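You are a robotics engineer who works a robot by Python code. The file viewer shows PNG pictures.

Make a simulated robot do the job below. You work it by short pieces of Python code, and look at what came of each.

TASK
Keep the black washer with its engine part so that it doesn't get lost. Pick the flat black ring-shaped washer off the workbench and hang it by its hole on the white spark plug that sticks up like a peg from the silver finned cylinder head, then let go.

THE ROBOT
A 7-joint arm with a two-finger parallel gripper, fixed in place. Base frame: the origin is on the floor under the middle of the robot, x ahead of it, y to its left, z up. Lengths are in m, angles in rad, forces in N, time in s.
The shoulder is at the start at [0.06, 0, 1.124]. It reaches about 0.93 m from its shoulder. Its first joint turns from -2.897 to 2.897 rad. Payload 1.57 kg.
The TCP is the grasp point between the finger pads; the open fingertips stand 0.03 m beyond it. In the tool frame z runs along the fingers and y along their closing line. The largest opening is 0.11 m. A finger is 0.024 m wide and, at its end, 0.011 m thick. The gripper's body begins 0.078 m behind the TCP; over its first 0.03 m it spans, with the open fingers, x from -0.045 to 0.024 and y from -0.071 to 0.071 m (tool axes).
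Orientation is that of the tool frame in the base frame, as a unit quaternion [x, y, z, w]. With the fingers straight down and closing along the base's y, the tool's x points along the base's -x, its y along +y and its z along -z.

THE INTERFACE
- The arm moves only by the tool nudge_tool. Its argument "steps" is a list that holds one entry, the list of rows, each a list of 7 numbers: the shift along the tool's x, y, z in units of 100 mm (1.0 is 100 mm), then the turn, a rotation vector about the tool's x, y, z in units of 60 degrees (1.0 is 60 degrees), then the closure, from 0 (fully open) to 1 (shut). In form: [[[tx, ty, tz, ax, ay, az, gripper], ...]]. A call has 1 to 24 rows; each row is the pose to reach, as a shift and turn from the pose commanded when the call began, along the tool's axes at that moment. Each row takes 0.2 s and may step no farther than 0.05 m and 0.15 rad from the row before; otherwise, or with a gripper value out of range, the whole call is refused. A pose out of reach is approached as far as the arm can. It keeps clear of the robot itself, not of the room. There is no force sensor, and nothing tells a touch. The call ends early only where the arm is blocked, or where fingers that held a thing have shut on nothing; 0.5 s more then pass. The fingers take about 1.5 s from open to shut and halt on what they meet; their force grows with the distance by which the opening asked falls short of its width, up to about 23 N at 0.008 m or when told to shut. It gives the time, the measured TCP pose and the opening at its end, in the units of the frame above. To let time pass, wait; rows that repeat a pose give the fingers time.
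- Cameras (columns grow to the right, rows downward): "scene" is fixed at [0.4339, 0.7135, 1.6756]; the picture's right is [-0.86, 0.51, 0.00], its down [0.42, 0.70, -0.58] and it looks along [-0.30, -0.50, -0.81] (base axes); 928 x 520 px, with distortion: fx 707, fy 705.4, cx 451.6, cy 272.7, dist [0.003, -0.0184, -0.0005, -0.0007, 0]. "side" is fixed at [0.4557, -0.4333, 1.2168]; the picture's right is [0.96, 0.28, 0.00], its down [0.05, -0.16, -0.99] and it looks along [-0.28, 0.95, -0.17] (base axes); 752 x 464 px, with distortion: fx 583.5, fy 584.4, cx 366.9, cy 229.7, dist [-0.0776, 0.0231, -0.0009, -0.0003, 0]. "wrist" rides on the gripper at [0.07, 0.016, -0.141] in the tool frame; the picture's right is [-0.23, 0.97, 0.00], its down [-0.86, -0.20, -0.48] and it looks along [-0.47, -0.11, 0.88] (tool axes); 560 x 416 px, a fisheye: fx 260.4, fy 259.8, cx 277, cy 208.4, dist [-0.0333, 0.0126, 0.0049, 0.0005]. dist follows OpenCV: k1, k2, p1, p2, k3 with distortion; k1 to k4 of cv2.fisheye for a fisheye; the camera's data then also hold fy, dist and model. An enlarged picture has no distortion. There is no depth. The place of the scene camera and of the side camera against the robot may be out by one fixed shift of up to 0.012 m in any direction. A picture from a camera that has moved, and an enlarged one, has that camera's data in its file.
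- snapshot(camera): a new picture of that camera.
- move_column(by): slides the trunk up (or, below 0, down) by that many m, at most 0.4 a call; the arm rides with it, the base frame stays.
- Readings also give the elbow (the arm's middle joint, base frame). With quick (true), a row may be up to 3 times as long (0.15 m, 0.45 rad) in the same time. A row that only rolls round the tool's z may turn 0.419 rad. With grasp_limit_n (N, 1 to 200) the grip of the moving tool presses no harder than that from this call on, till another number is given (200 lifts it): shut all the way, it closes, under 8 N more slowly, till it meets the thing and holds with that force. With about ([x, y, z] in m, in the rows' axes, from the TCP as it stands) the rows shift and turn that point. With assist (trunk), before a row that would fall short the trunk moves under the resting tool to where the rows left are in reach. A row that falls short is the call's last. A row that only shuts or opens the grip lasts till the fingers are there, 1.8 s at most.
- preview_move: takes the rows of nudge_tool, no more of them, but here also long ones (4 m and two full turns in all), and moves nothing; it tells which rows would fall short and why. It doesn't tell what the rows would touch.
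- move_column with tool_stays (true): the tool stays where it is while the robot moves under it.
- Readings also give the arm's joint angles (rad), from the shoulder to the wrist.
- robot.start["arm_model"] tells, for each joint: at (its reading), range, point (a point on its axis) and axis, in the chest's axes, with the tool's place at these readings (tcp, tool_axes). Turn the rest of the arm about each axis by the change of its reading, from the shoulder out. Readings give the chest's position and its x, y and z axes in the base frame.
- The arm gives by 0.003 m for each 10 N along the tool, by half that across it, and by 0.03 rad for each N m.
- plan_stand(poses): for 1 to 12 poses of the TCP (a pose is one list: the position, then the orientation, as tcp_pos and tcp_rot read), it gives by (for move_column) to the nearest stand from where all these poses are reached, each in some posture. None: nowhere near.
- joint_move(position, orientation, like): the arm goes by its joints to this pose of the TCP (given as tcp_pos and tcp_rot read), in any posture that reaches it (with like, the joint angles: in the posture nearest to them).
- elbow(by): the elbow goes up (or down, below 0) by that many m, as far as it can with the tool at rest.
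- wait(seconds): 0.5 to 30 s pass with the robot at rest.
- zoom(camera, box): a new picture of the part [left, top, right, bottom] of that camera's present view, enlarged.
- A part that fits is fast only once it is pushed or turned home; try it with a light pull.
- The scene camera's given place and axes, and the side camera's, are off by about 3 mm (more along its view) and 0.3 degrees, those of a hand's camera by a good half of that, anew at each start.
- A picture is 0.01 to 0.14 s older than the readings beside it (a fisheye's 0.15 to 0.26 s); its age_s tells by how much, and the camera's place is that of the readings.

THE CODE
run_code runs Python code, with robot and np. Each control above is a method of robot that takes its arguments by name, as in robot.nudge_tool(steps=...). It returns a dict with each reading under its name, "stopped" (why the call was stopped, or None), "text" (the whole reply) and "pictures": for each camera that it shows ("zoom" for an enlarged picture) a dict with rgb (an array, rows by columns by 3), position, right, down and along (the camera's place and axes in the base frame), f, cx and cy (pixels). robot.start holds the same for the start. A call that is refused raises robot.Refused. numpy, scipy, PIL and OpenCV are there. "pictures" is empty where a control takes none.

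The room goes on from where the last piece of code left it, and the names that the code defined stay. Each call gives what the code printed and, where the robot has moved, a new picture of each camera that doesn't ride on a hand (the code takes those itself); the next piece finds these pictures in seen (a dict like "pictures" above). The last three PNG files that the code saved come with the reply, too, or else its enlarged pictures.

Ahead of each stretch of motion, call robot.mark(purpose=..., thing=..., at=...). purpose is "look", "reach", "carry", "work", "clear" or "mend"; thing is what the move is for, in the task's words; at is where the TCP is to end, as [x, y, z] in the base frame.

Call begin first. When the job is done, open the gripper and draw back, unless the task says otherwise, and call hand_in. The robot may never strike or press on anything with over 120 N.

Request:
begin()

```text
The code runs in /workdir/runs/start0.
clock: 0.0
tcp_pos: [0.0531, 0.4394, 1.1656]
tcp_rot: [0.0, 1.0, 0.0, 0.0]
opening: 0.1099
joint angles: [-1.653, -0.34, 1.007, 0.904, 0.377, 1.571, 1.278]
elbow: [0.0528, 0.0711, 1.37]
trunk travel left (down, up): [-0.531, 0.059]
chest position: [-0.0001, 0.001, 1.1239]
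chest axes: [[1.0, 0.0, 0.0], [0.0, 1.0, -0.0001], [0.0, 0.0001, 1.0]]
at 0 s; pictures: scene, side
```

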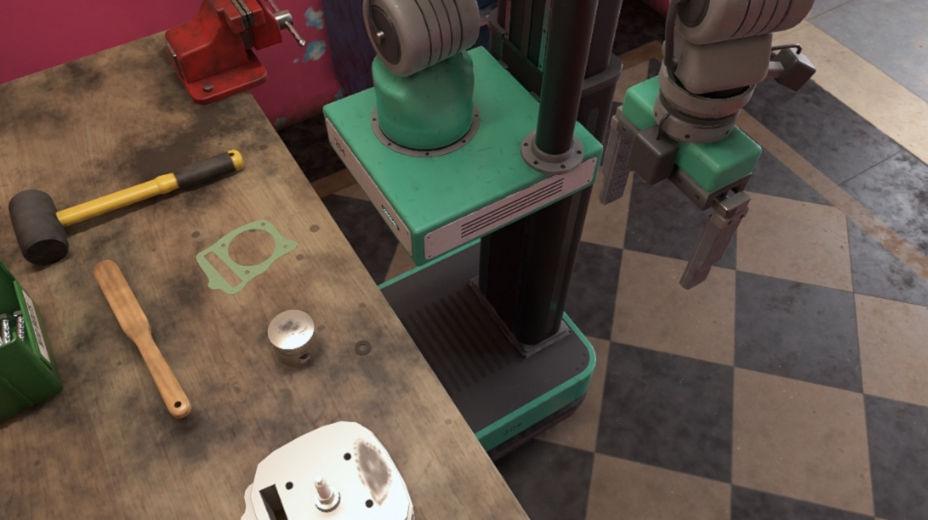

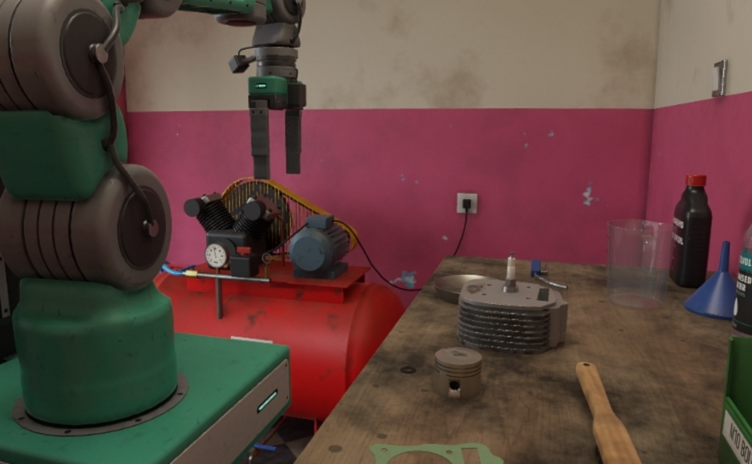

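```python
from PIL import Image
import cv2
print(robot.start.keys())
print(robot.start['arm_model'])
for k,v in robot.start['pictures'].items():
    print(k,{a:b for a,b in v.items() if a!='rgb'})
z1=robot.zoom(camera='scene',box=[322,318,402,378])
z2=robot.zoom(camera='side',box=[368,340,448,400])
z3=robot.zoom(camera='side',box=[450,240,580,360])
for z in (z1,z2,z3):
    print(z['text']); print({a:b for a,b in z['pictures']['zoom'].items() if a!='rgb'}, z['pictures']['zoom']['rgb'].shape)
```

```text
dict_keys(['stopped', 'text', 'clock', 'tcp_pos', 'tcp_rot', 'opening', 'joint angles', 'elbow', 'trunk travel left (down, up)', 'chest position', 'chest axes', 'pictures', 'arm_model'])
{'at': [-1.65335, -0.33999, 1.00688, 0.90391, 0.37612, 1.5708, 1.27723], 'range': [[-2.86234, 2.86234], [-1.46608, 2.05949], [-0.45379, 1.65806], [0.03491, 2.56563], [-1.46608, 1.46608], [-2.00713, 2.00713], [-3.00197, 3.00197]], 'point': [[0.06, -0.0001, -0.164], [0.06, -0.0001, 0.0001], [0.0644, -0.0521, 0.1475], [0.054, 0.0733, 0.2475], [0.0298, 0.3652, 0.2846], [0.0522, 0.4392, 0.2846], [0.0522, 0.4392, 0.2146]], 'axis': [[0.0, 0.0001, -1.0], [-0.9966, -0.0825, 0.0], [-0.9966, -0.0825, 0.0], [-0.9966, -0.0825, 0.0], [0.0, 0.0001, -1.0], [-0.9572, 0.2893, 0.0001], [0.0, 0.0002, -1.0]], 'slides': [False, False, False, False, False, False, False], 'tcp': [0.0521, 0.4392, 0.0416], 'tool_axes': [[-1.0, -0.0001, 0.0], [-0.0001, 1.0, 0.0002], [0.0, 0.0002, -1.0]]}
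scene {'position': array([0.4339, 0.7135, 1.6756]), 'right': array([-0.8595,  0.5112,  0.    ]), 'down': array([ 0.4156,  0.6989, -0.5821]), 'along': array([-0.2976, -0.5003, -0.8131]), 'f': 707.0, 'cx': 451.6, 'cy': 272.7, 'fy': 705.4, 'dist': array([ 0.003 , -0.0184, -0.0005, -0.0007,  0.    ]), 'model': 'radial', 'age_s': 0.05}
wrist {'position': array([-0.0171,  0.4559,  1.307 ]), 'right': array([ 2.272e-01,  9.739e-01, -6.000e-04]), 'down': array([ 0.8554, -0.1994,  0.4781]), 'along': array([ 0.4654, -0.1092, -0.8782]), 'f': 260.4, 'cx': 277.0, 'cy': 208.4, 'fy': 259.8, 'dist': array([-0.0333,  0.0126,  0.0049,  0.0005]), 'model': 'fisheye', 'age_s': 0.2}
side {'position': array([ 0.4557, -0.4333,  1.2168]), 'right': array([0.9593, 0.2824, 0.    ]), 'down': array([ 0.0485, -0.1646, -0.9852]), 'along': array([-0.2782,  0.9451, -0.1716]), 'f': 583.5, 'cx': 366.9, 'cy': 229.7, 'fy': 584.4, 'dist': array([-0.0776,  0.0231, -0.0009, -0.0003,  0.    ]), 'model': 'radial', 'age_s': 0.102}
8.62 times; it has an f, cx and cy of its own
{'position': array([0.4339, 0.7135, 1.6756]), 'right': array([-0.8595,  0.5112,  0.    ]), 'down': array([ 0.4156,  0.6989, -0.5821]), 'along': array([-0.2976, -0.5003, -0.8131]), 'f': 6095.8, 'cx': 1236.0, 'cy': -391.6, 'age_s': 0.05} (518, 928, 3)
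7.51 times; it has an f, cx and cy of its own
{'position': array([ 0.4557, -0.4333,  1.2168]), 'right': array([0.9593, 0.2824, 0.    ]), 'down': array([ 0.0485, -0.1646, -0.9852]), 'along': array([-0.2782,  0.9451, -0.1716]), 'f': 4383.7, 'cx': 64.5, 'cy': -830.4, 'age_s': 0.102} (459, 752, 3)
3.77 times; it has an f, cx and cy of its own
{'position': array([ 0.4557, -0.4333,  1.2168]), 'right': array([0.9593, 0.2824, 0.    ]), 'down': array([ 0.0485, -0.1646, -0.9852]), 'along': array([-0.2782,  0.9451, -0.1716]), 'f': 2199.5, 'cx': -188.6, 'cy': -39.1, 'age_s': 0.102} (459, 752, 3)
at 0 s; pictures: 002_zoom.png, 003_zoom.png, 004_zoom.png
```

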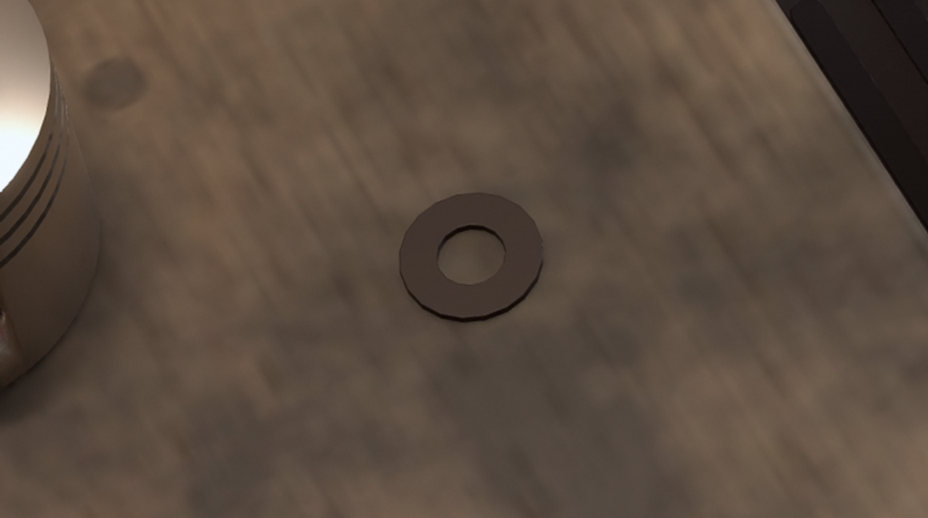

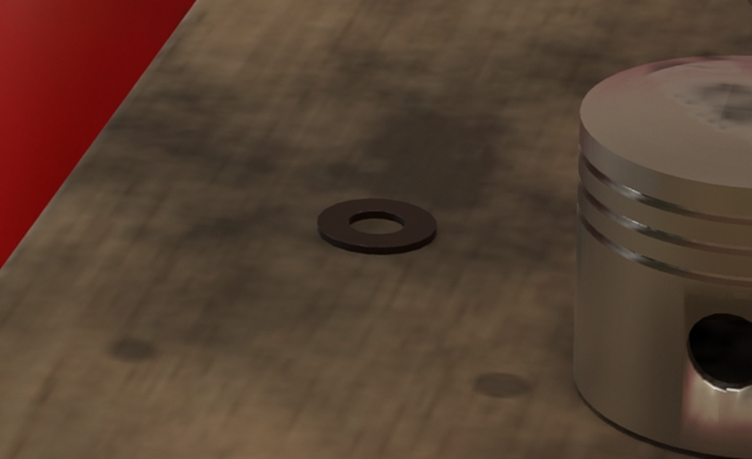

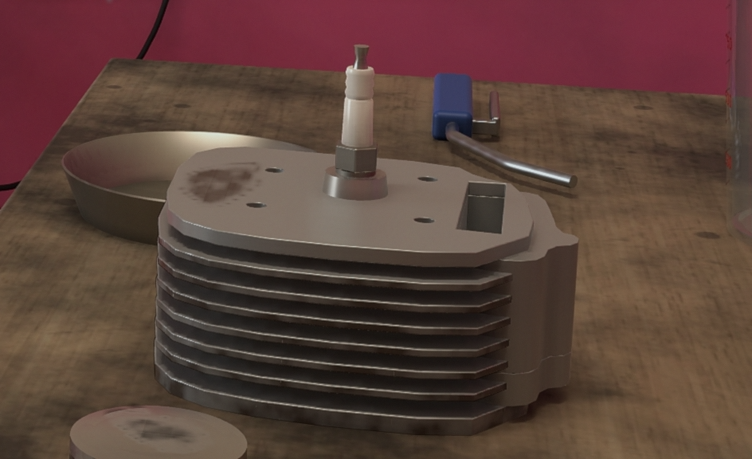

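```python
def ray(c,u,v):
    if 'dist' in c and c.get('dist') is not None:
        K=np.array([[c['f'],0,c['cx']],[0,c.get('fy',c['f']),c['cy']],[0,0,1.]])
        p=np.array([[[u,v]]],float)
        if c['model']=='fisheye': x,y=cv2.fisheye.undistortPoints(p,K,np.array(c['dist']))[0,0]
        else: x,y=cv2.undistortPoints(p,K,np.array(c['dist']))[0,0]
    else:
        x=(u-c['cx'])/c['f']; y=(v-c['cy'])/c['f']
    d=np.array(c['along'])+x*np.array(c['right'])+y*np.array(c['down'])
    return np.array(c['position']),d/np.linalg.norm(d)
def tri(*rs):
    A=np.zeros((3,3));b=np.zeros(3)
    for o,d in rs:
        M=np.eye(3)-np.outer(d,d);A+=M;b+=M@o
    p=np.linalg.solve(A,b)
    return p,[np.linalg.norm(np.cross(p-o,d)) for o,d in rs]
def onz(r,z):
    o,d=r; return o+d*(z-o[2])/d[2]
Z=lambda z:z['pictures']['zoom']
print(tri(ray(Z(z1),471,255),ray(Z(z2),377,223)))
z4=robot.zoom(camera='scene',box=[275,465,375,520])
z5=robot.zoom(camera='side',box=[471,250,551,300])
z6=robot.zoom(camera='scene',box=[220,400,440,520])
for z in (z4,z5,z6):
    print(z['text']); print({a:b for a,b in z['pictures']['zoom'].items() if a!='rgb'}, z['pictures']['zoom']['rgb'].shape)
```

```text
(array([0.30408266, 0.27973052, 0.9020826 ]), [np.float64(0.0010292522567417646), np.float64(0.0010292522567417679)])
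9.28 times; it has an f, cx and cy of its own
{'position': array([0.4339, 0.7135, 1.6756]), 'right': array([-0.8595,  0.5112,  0.    ]), 'down': array([ 0.4156,  0.6989, -0.5821]), 'along': array([-0.2976, -0.5003, -0.8131]), 'f': 6560.2, 'cx': 1638.1, 'cy': -1785.1, 'age_s': 0.05} (518, 928, 3)
9.08 times; it has an f, cx and cy of its own
{'position': array([ 0.4557, -0.4333,  1.2168]), 'right': array([0.9593, 0.2824, 0.    ]), 'down': array([ 0.0485, -0.1646, -0.9852]), 'along': array([-0.2782,  0.9451, -0.1716]), 'f': 5296.0, 'cx': -940.9, 'cy': -184.9, 'age_s': 0.102} (459, 752, 3)
4.22 times; it has an f, cx and cy of its own
{'position': array([0.4339, 0.7135, 1.6756]), 'right': array([-0.8595,  0.5112,  0.    ]), 'down': array([ 0.4156,  0.6989, -0.5821]), 'along': array([-0.2976, -0.5003, -0.8131]), 'f': 2983.3, 'cx': 976.7, 'cy': -533.2, 'age_s': 0.05} (518, 928, 3)
at 0 s; pictures: 005_zoom.png, 006_zoom.png, 007_zoom.png
```

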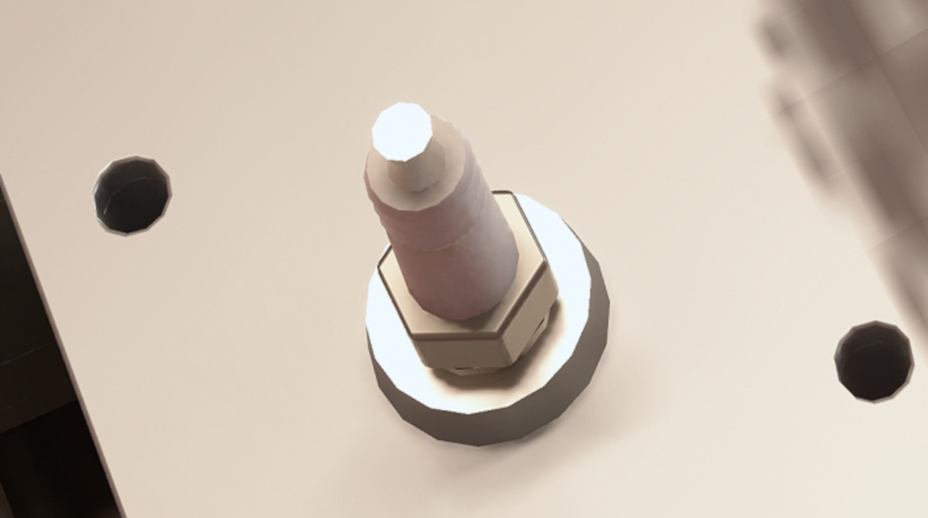

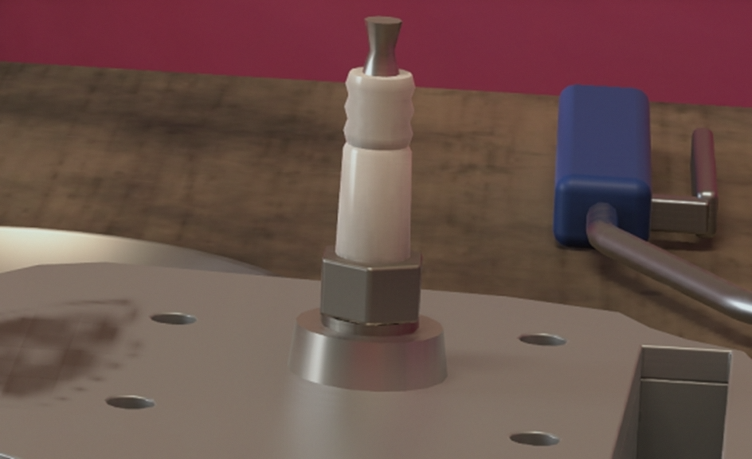

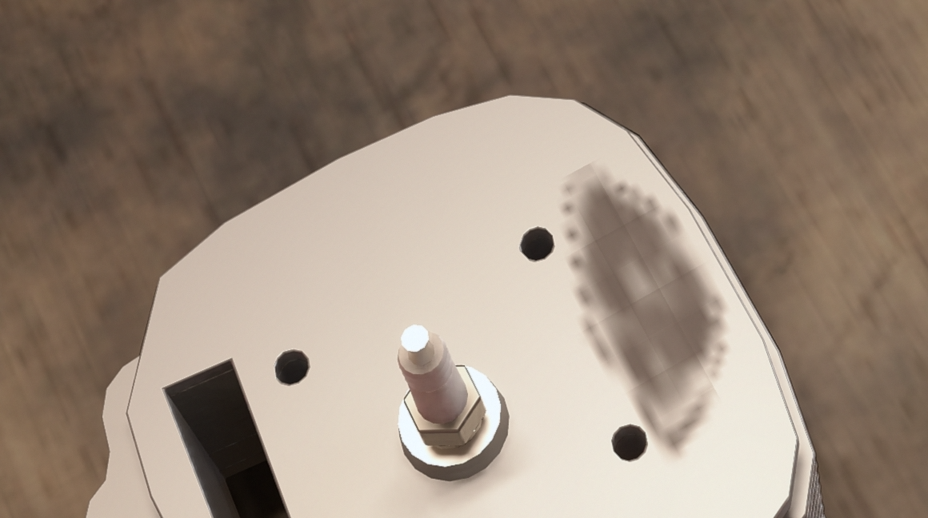

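```python
top,e=tri(ray(Z(z4),402,131),ray(Z(z5),383,20));print(top,e)
sh,e=tri(ray(Z(z4),416,162),ray(Z(z5),380,73));print(sh,e)
hx,e=tri(ray(Z(z4),462,262),ray(Z(z5),372,259));print(hx,e)
def depth(c,p): return (np.array(p)-c['position'])@c['along']
print('terminal', 60/Z(z4)['f']*depth(Z(z4),top), 37/Z(z5)['f']*depth(Z(z5),top))
print('ceramic', 100/Z(z4)['f']*depth(Z(z4),sh),108/Z(z4)['f']*depth(Z(z4),sh), 69/Z(z5)['f']*depth(Z(z5),sh))
w=np.array([0.30408266, 0.27973052, 0.9020826 ])
print('washer',143/Z(z1)['f']*depth(Z(z1),w),68/Z(z1)['f']*depth(Z(z1),w),119/Z(z2)['f']*depth(Z(z2),w),56/Z(z2)['f']*depth(Z(z2),w))
a=robot.zoom(camera='side',box=[400,230,752,400])
b=robot.zoom(camera='side',box=[280,320,752,464])
c=robot.zoom(camera='scene',box=[0,200,540,520])
```

```text
[0.42403534 0.45649873 1.03190764] [np.float64(0.000527438337757382), np.float64(0.0005274383377573197)]
[0.42397096 0.45652219 1.02286291] [np.float64(0.0005728974781563357), np.float64(0.0005728974781563095)]
[0.42391138 0.45618689 0.9910003 ] [np.float64(0.00047546606022004446), np.float64(0.000475466060220036)]
terminal 0.005989753782317046 0.006158413999294325
ceramic 0.0100951404712704 0.01090275170897203 0.011505353595400399
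washer 0.020751526921983007 0.009867858955908002 0.02090435037053631 0.009837341350840616
at 0 s; pictures: 008_zoom.png, 009_zoom.png, 010_zoom.png
```

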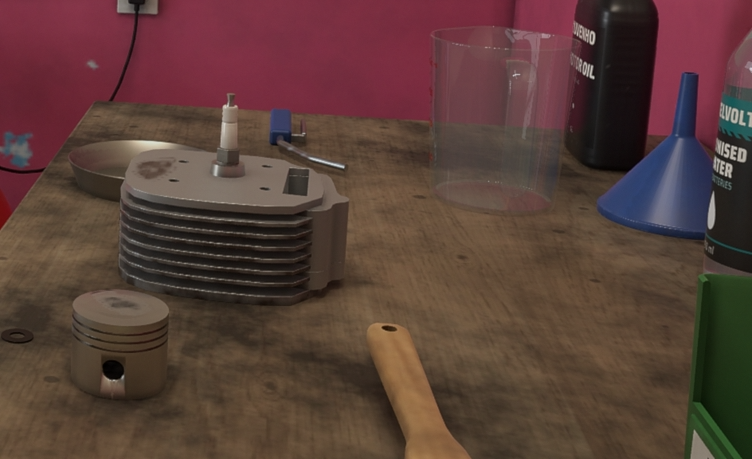

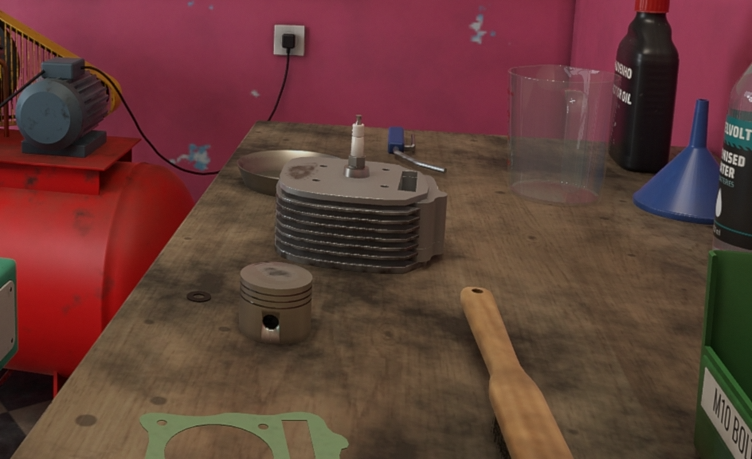

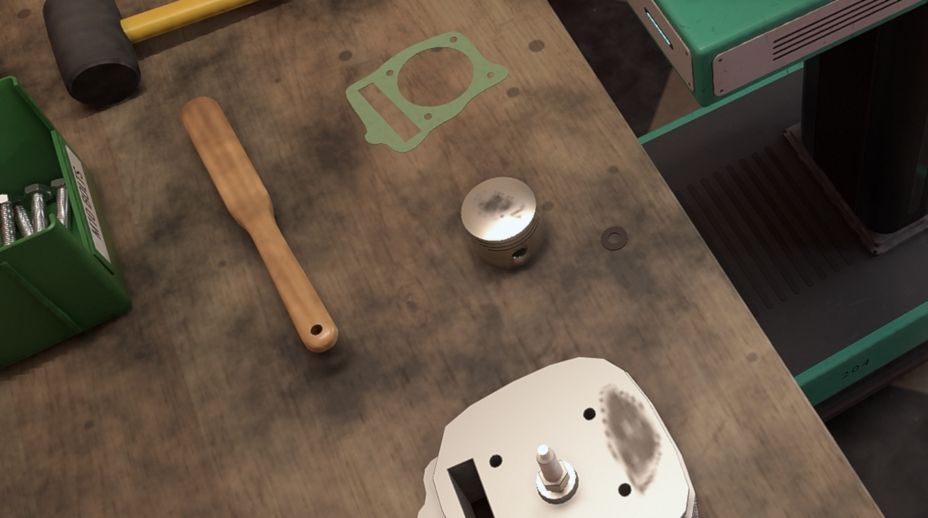

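```python
f1=robot.zoom(camera='side',box=[220,110,340,190])
f2=robot.zoom(camera='scene',box=[570,110,790,300])
s=robot.snapshot(camera='wrist')
Image.fromarray(Z(f1)['rgb']).save('a.png');Image.fromarray(Z(f2)['rgb']).save('b.png');Image.fromarray(s['pictures']['wrist']['rgb']).resize((1120,832)).save('c.png')
print(s['text'])
for z in (f1,f2):
    print(z['text']); print({a:b for a,b in z['pictures']['zoom'].items() if a!='rgb'}, z['pictures']['zoom']['rgb'].shape)
```

```text
taken
5.69 times; it has an f, cx and cy of its own
{'position': array([ 0.4557, -0.4333,  1.2168]), 'right': array([0.9593, 0.2824, 0.    ]), 'down': array([ 0.0485, -0.1646, -0.9852]), 'along': array([-0.2782,  0.9451, -0.1716]), 'f': 3319.2, 'cx': 873.5, 'cy': 684.5, 'age_s': 0.102} (459, 752, 3)
2.72 times; it has an f, cx and cy of its own
{'position': array([0.4339, 0.7135, 1.6756]), 'right': array([-0.8595,  0.5112,  0.    ]), 'down': array([ 0.4156,  0.6989, -0.5821]), 'along': array([-0.2976, -0.5003, -0.8131]), 'f': 1923.1, 'cx': -158.0, 'cy': 443.6, 'age_s': 0.05} (518, 928, 3)
at 0 s; pictures: a.png, b.png, c.png
```

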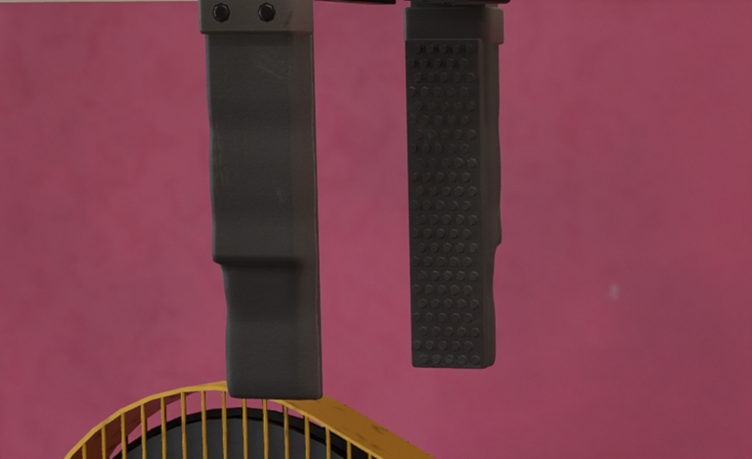

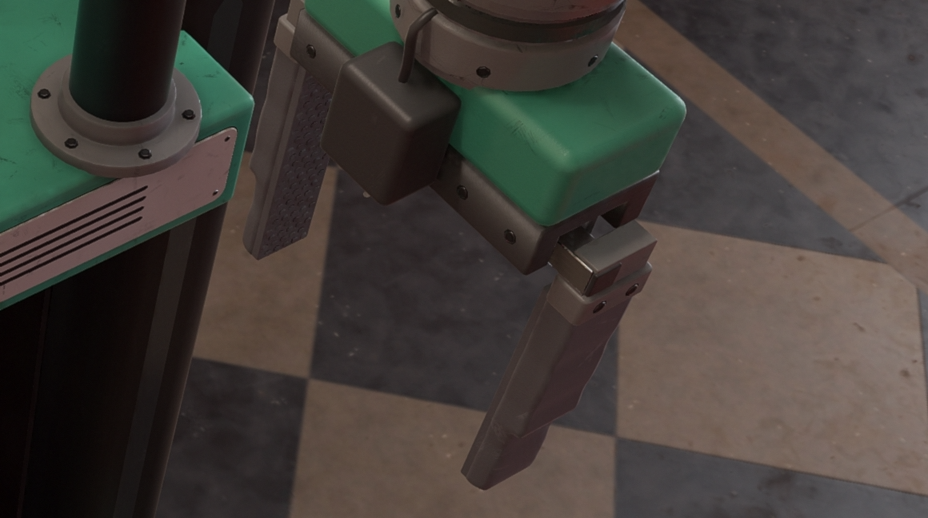

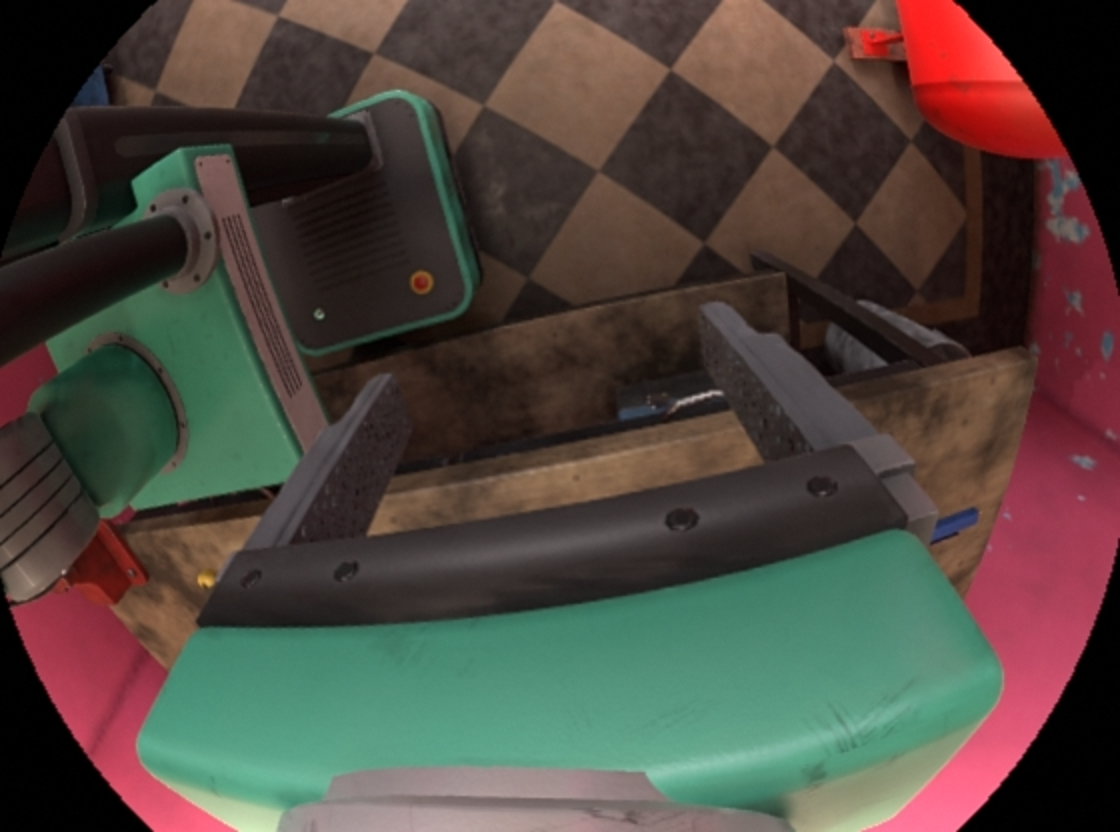

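```python
from scipy.spatial.transform import Rotation as R
def proj(c,p):
    d=np.array(p)-c['position']; M=np.array([c['right'],c['down'],c['along']]); q=M@d
    if c.get('dist') is not None:
        K=np.array([[c['f'],0,c['cx']],[0,c.get('fy',c['f']),c['cy']],[0,0,1.]])
        if c['model']=='fisheye':
            return cv2.fisheye.projectPoints(q.reshape(1,1,3),np.zeros(3),np.zeros(3),K,np.array(c['dist']))[0][0,0]
        return cv2.projectPoints(q.reshape(1,1,3),np.zeros(3),np.zeros(3),K,np.array(c['dist']))[0][0,0]
    return np.array([c['cx']+c['f']*q[0]/q[2],c['cy']+c['f']*q[1]/q[2]])
def T(st,p): return np.array(st['tcp_pos'])+R.from_quat(st['tcp_rot']).apply(p)
def line(im,c,a,b,col):
    pa=proj(c,a);pb=proj(c,b)
    cv2.line(im,tuple(int(round(x*16)) for x in pa),tuple(int(round(x*16)) for x in pb),col,1,cv2.LINE_AA,4)
def drawfingers(c,st,shift=np.zeros(3),gain=1.8):
    im=np.clip(c['rgb'].astype(float)*gain,0,255).astype(np.uint8).copy()
    h=st['opening']/2
    for s in (1,-1):
        P=[(-.012,s*h),(.012,s*h),(.012,s*(h+.011)),(-.012,s*(h+.011))]
        for i in range(4):
            line(im,c,T(st,[*P[i],.03])+shift,T(st,[*P[(i+1)%4],.03])+shift,(0,255,0))
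            line(im,c,T(st,[*P[i],.03])+shift,T(st,[*P[i],.02])+shift,(255,255,0))
    return im
cams=robot.start['pictures']
def zoomat(cam,p,wd,c=None):
    c=c or cams[cam]; u,v=proj(c,p); H,W=c['rgb'].shape[:2]; hh=wd*H/W
    return Z(robot.zoom(camera=cam,box=[int(round(x)) for x in (u-wd/2,v-hh/2,u+wd/2,v+hh/2)]))
st=robot.start
A=zoomat('side',T(st,[0,0,.025]),80)
B=zoomat('scene',T(st,[0,.06,.028]),100)
C=zoomat('scene',T(st,[0,-.06,.028]),100)
for n,c in zip('abc',(A,B,C)): Image.fromarray(drawfingers(c,st)).save(n+'.png')
```

```text
at 0 s; pictures: a.png, b.png, c.png
```

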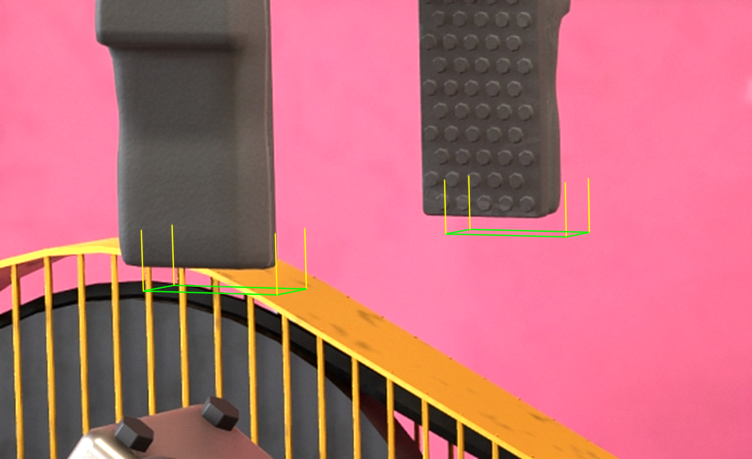

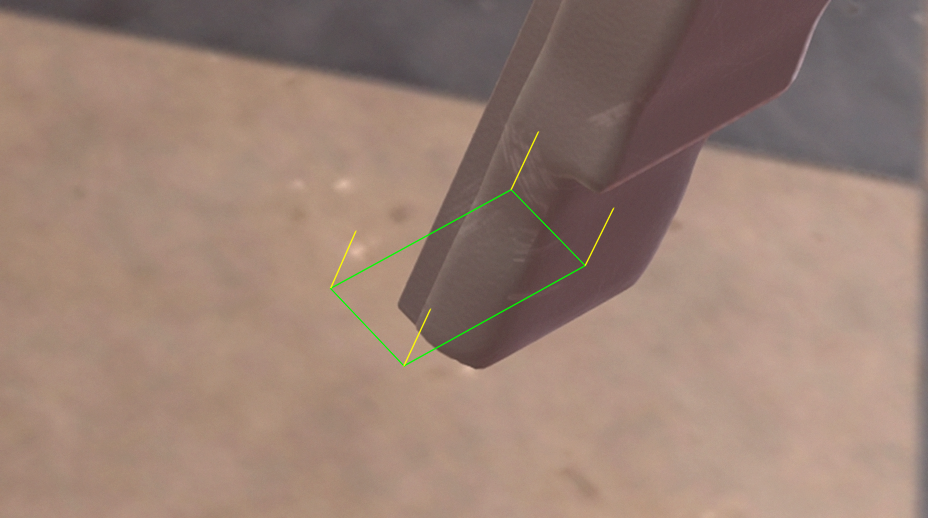

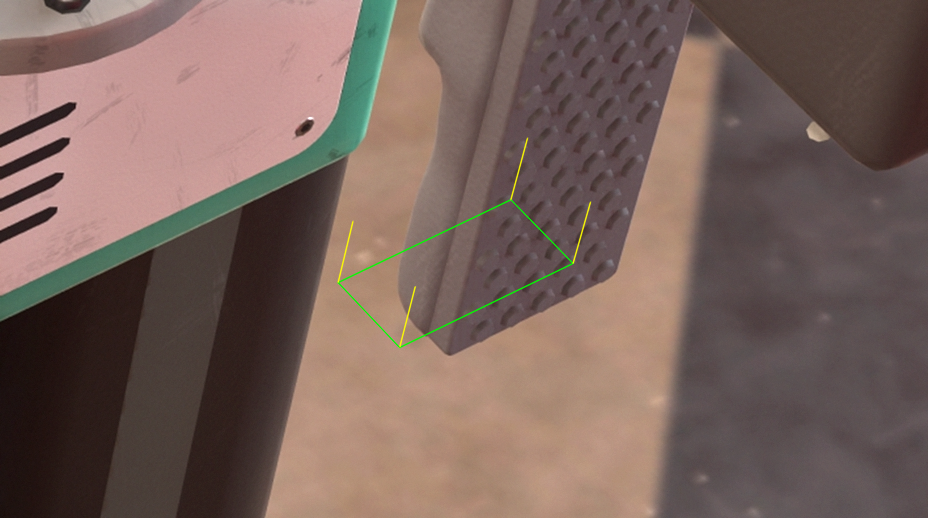

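```python
from scipy.optimize import least_squares
h=st['opening']/2
obs=[(A,T(st,[0,h,.03]),(484,216)),(A,T(st,[0,-h-.0055,.03]),(198,266)),(C,T(st,[0,-h,.03]),(532,315)),(B,T(st,[-.0115,h,.03]),(398,307))]
r=least_squares(lambda s:np.concatenate([proj(c,p+s)-uv for c,p,uv in obs]),np.zeros(3));print(r.x,r.fun)
shift=r.x
print('washer',w-shift,'plug top',top-shift)
pt,e=tri(ray(cams['scene'],291,329),ray(cams['side'],458,356));print('piston top',pt-shift,e)
am=robot.start['arm_model']
def fk(q,chest=np.array([0,0.001,1.1239])):
    pts=np.array(am['point'],float);ax=np.array(am['axis'],float);tcp=np.array(am['tcp'],float);Rt=np.array(am['tool_axes']).T
    for i in range(7):
        Ri=R.from_rotvec(ax[i]/np.linalg.norm(ax[i])*(q[i]-am['at'][i]));o=pts[i].copy()
        pts[i+1:]=Ri.apply(pts[i+1:]-o)+o if i<6 else pts[i+1:]
        if i<6: ax[i+1:]=Ri.apply(ax[i+1:])
        tcp=Ri.apply(tcp-o)+o;Rt=Ri.as_matrix()@Rt
    return tcp+chest,Rt,pts+chest
print(fk(st['joint angles']))
R0=R.from_quat([0,1,0,0])
def yawR(deg): return R.from_euler('z',deg,degrees=True)*R0
def rows_for(p0,Rc,poses):
    out=[]
    for p,Rr,g in poses:
        out.append([*(Rc.inv().apply(np.array(p)-p0)/0.1),*((Rc.inv()*Rr).as_rotvec()/np.radians(60)),float(g)])
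    return [[[float(x) for x in r] for r in out]]
W0=w-shift
p0=np.array(st['tcp_pos'])
for yaw in (90,-90):
    print(yaw,'tool x',yawR(yaw).apply([1,0,0]))
    hov=W0+[0,0,.06]
    poses=[(p0+(hov-p0)*[t,t,t**2],yawR(yaw*t),0.6*t) for t in np.linspace(0,1,13)[1:]]
    poses+=[(W0+[0,0,.029],yawR(yaw),.6),(W0+[0,0,.18],yawR(yaw),.6),(top-shift+[0,0,.05],yawR(yaw),.6),(top-shift+[0,0,.02],yawR(yaw),.6)]
    print(robot.preview_move(steps=rows_for(p0,R0,poses))['text'])
```

```text
[-0.00393637  0.00459332  0.00138765] [ 11.46394992   9.03008039  17.040656    12.11399104  11.20737373
  -5.30907208  -0.13016613 -13.2803869 ]
washer [0.30801903 0.2751372  0.90069495] plug top [0.42797171 0.45190542 1.03052   ]
piston top [0.37818954 0.23259671 0.9440505 ] [np.float64(0.000787063607777226), np.float64(0.0007870636077772177)]
(array([0.0523073 , 0.44010508, 1.1654127 ]), array([[-9.99998199e-01,  1.89998642e-03, -4.15444791e-05],
       [ 1.89999428e-03,  9.99998202e-01, -1.90699805e-04],
       [ 4.12020757e-05, -1.90778396e-04, -1.00000000e+00]]), array([[ 6.00000000e-02,  9.00000000e-04,  9.59900000e-01],
       [ 6.00000057e-02,  8.99999999e-04,  1.12400000e+00],
       [ 6.43819317e-02, -5.11030058e-02,  1.27139948e+00],
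       [ 5.40249223e-02,  7.43115885e-02,  1.37138564e+00],
       [ 2.99264810e-02,  3.66227430e-01,  1.40842706e+00],
       [ 5.24174841e-02,  4.40199820e-01,  1.40841268e+00],
       [ 5.24145588e-02,  4.40172471e-01,  1.33841268e+00]]))
90 tool x [-2.22044605e-16 -1.00000000e+00  0.00000000e+00]
every row is in reach
-90 tool x [-2.22044605e-16  1.00000000e+00  0.00000000e+00]
would fall short: row 8, 9, 10, 11, 12, 13, 14 (row 8: joint 3, 5 at its end (1 is at the shoulder); short by 0.023 m and 0.087 rad; another posture of the arm reaches the last pose; with assist the robot looks for a place from which the rows are in reach)
at 0 s; pictures: scene, side
```

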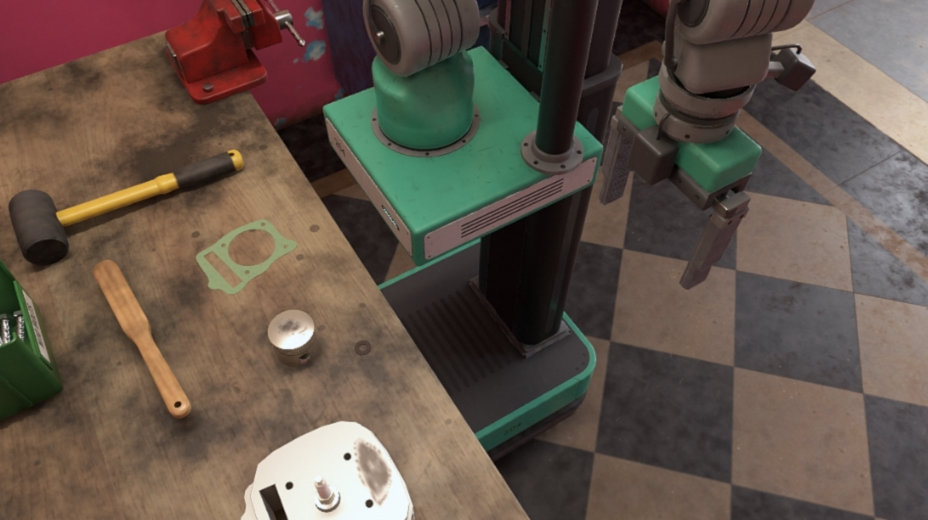

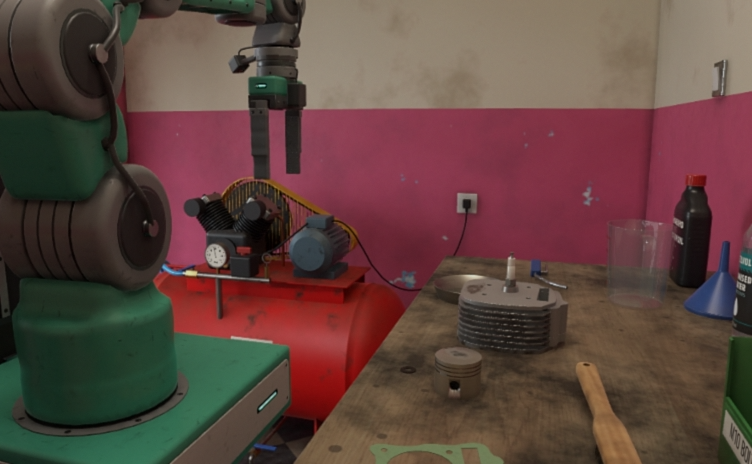

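```python
Rg=yawR(90)
hov=np.array([0.308,0.276,0.956])
N=17
ss=lambda t:t*t*(3-2*t)
poses=[]
for t in np.linspace(0,1,N+1)[1:]:
    s_=ss(t)
    poses.append((p0+(hov-p0)*[s_,s_,s_**1.6],yawR(90*s_),0.68*s_))
steps=rows_for(p0,R0,poses)
print(robot.preview_move(steps=steps)['text'])
robot.mark(purpose='reach',thing='black washer',at=[0.308,0.276,0.93])
st1=robot.nudge_tool(steps=steps)
print(st1['text'])
cmd=hov.copy()
```

```text
every row is in reach
clock: 4.0
tcp_pos: [0.3071, 0.2761, 0.9565]
tcp_rot: [-0.706, 0.708, 0.001, -0.002]
opening: 0.0356
joint angles: [-0.838, -0.831, 1.581, 1.244, -0.005, 1.148, -0.726]
elbow: [0.0693, 0.0108, 1.3164]
joints allow a turn about the tool's z of: [3.665, -2.269]
trunk travel left (down, up): [-0.531, 0.059]
chest position: [-0.0001, 0.001, 1.1239]
chest axes: [[1.0, 0.0, 0.0], [0.0, 1.0, -0.0002], [0.0, 0.0002, 1.0]]
at 4 s; pictures: scene, side
```

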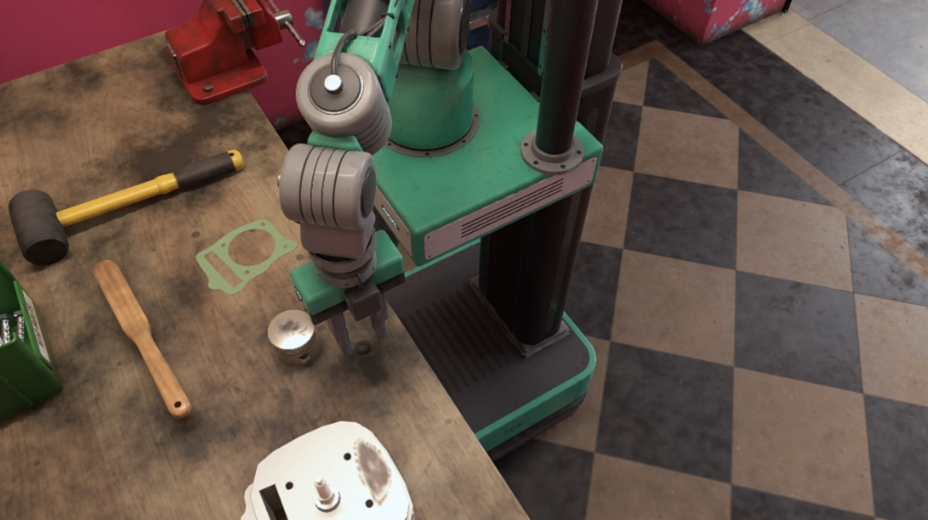

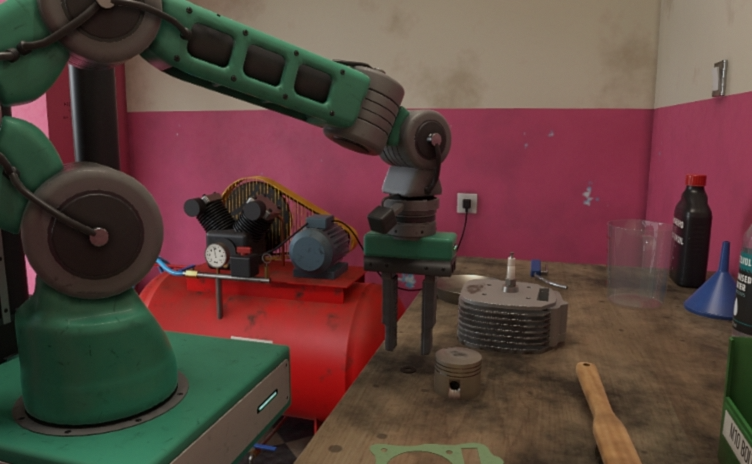

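```python
A1=zoomat('side',w+[0,0,.014],90)
B1=zoomat('scene',w+[0,0,.018],100)
sw=robot.snapshot(camera='wrist')['pictures']['wrist']
C1=zoomat('wrist',T(st1,[0,0,.04]),110,sw)
Image.fromarray(drawfingers(A1,st1,shift)).save('a.png');Image.fromarray(drawfingers(B1,st1,shift)).save('b.png');Image.fromarray(drawfingers(C1,st1)).resize((1120,832),Image.BICUBIC).save('c.png')
for c in (A1,B1,C1): print({a:b for a,b in c.items() if a!='rgb'},c['rgb'].shape)
```

```text
{'position': array([ 0.4557, -0.4333,  1.2168]), 'right': array([0.9593, 0.2824, 0.    ]), 'down': array([ 0.0485, -0.1646, -0.9852]), 'along': array([-0.2782,  0.9451, -0.1716]), 'f': 4785.9, 'cx': 27.9, 'cy': -839.9, 'age_s': 0.066} (459, 752, 3)
{'position': array([0.4339, 0.7135, 1.6756]), 'right': array([-0.8595,  0.5112,  0.    ]), 'down': array([ 0.4156,  0.6989, -0.5821]), 'along': array([-0.2976, -0.5003, -0.8131]), 'f': 6529.8, 'cx': 1291.0, 'cy': -363.8, 'age_s': 0.08} (518, 928, 3)
{'position': array([0.2908, 0.2067, 1.0982]), 'right': array([-0.9732,  0.2299,  0.0028]), 'down': array([0.2031, 0.8539, 0.4791]), 'along': array([ 0.1078,  0.4668, -0.8778]), 'f': 1263.9, 'cx': 279.8, 'cy': 448.0, 'age_s': 0.196} (560, 560, 3)
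at 4 s; pictures: a.png, b.png, c.png
```

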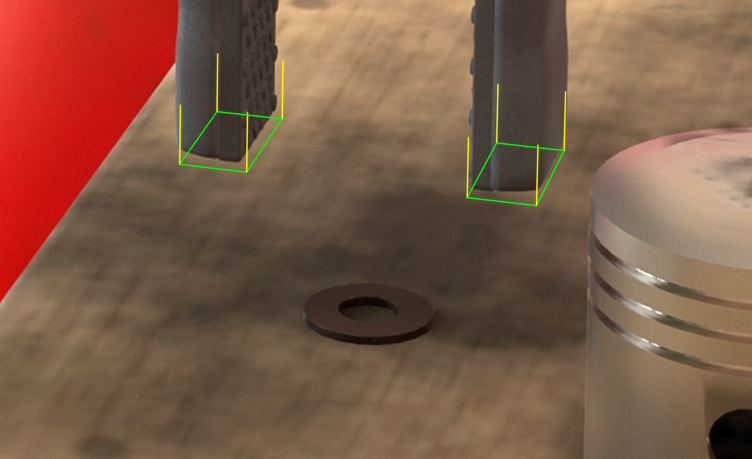

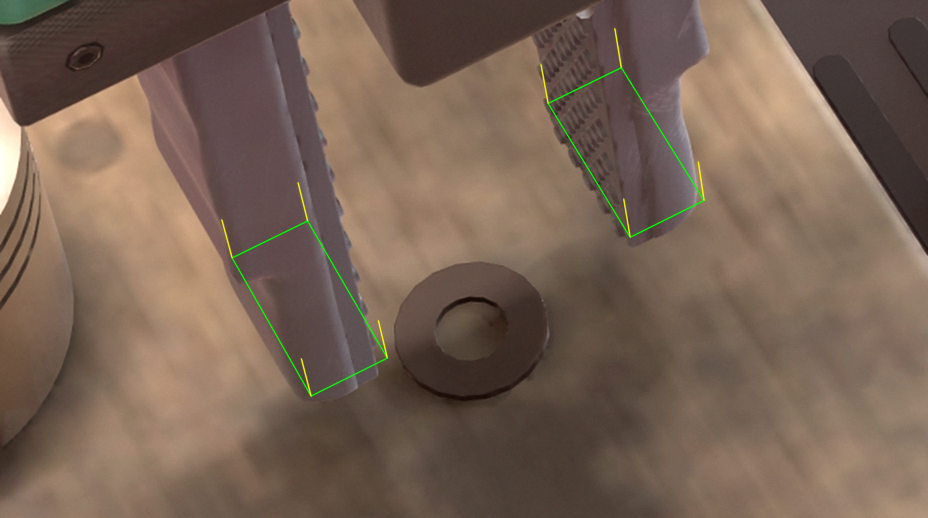

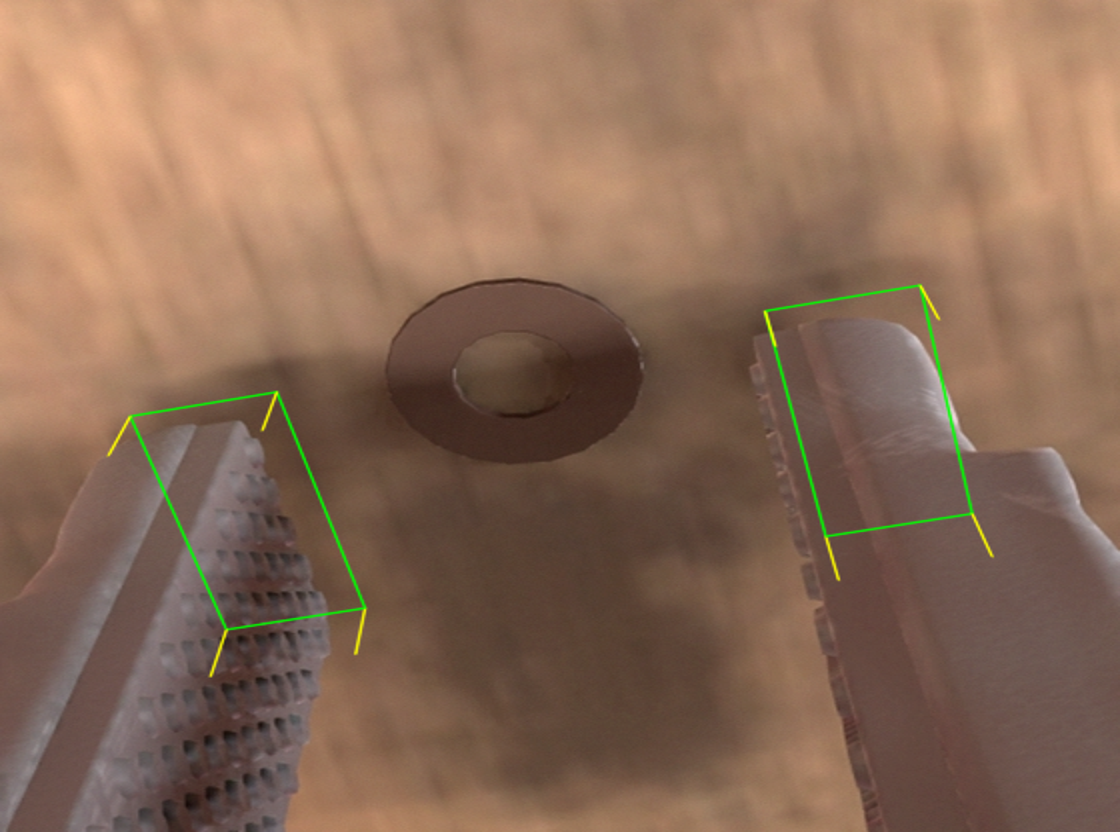

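```python
def crop(c,box,k,gain=2.0,name=None,grid=10):
    l,t,r_,b=box
    im=np.clip(c['rgb'][t:b,l:r_].astype(float)*gain,0,255).astype(np.uint8)
    im=cv2.resize(im,None,fx=k,fy=k,interpolation=cv2.INTER_CUBIC)
    if name: Image.fromarray(im).save(name)
    return im
crop(A1,(160,80,580,360),3,2.2,'a.png')
crop(B1,(280,130,720,420),3,2.0,'b.png')
crop(C1,(50,170,500,450),3,1.8,'c.png')
```

```text
at 4 s; pictures: a.png, b.png, c.png
```

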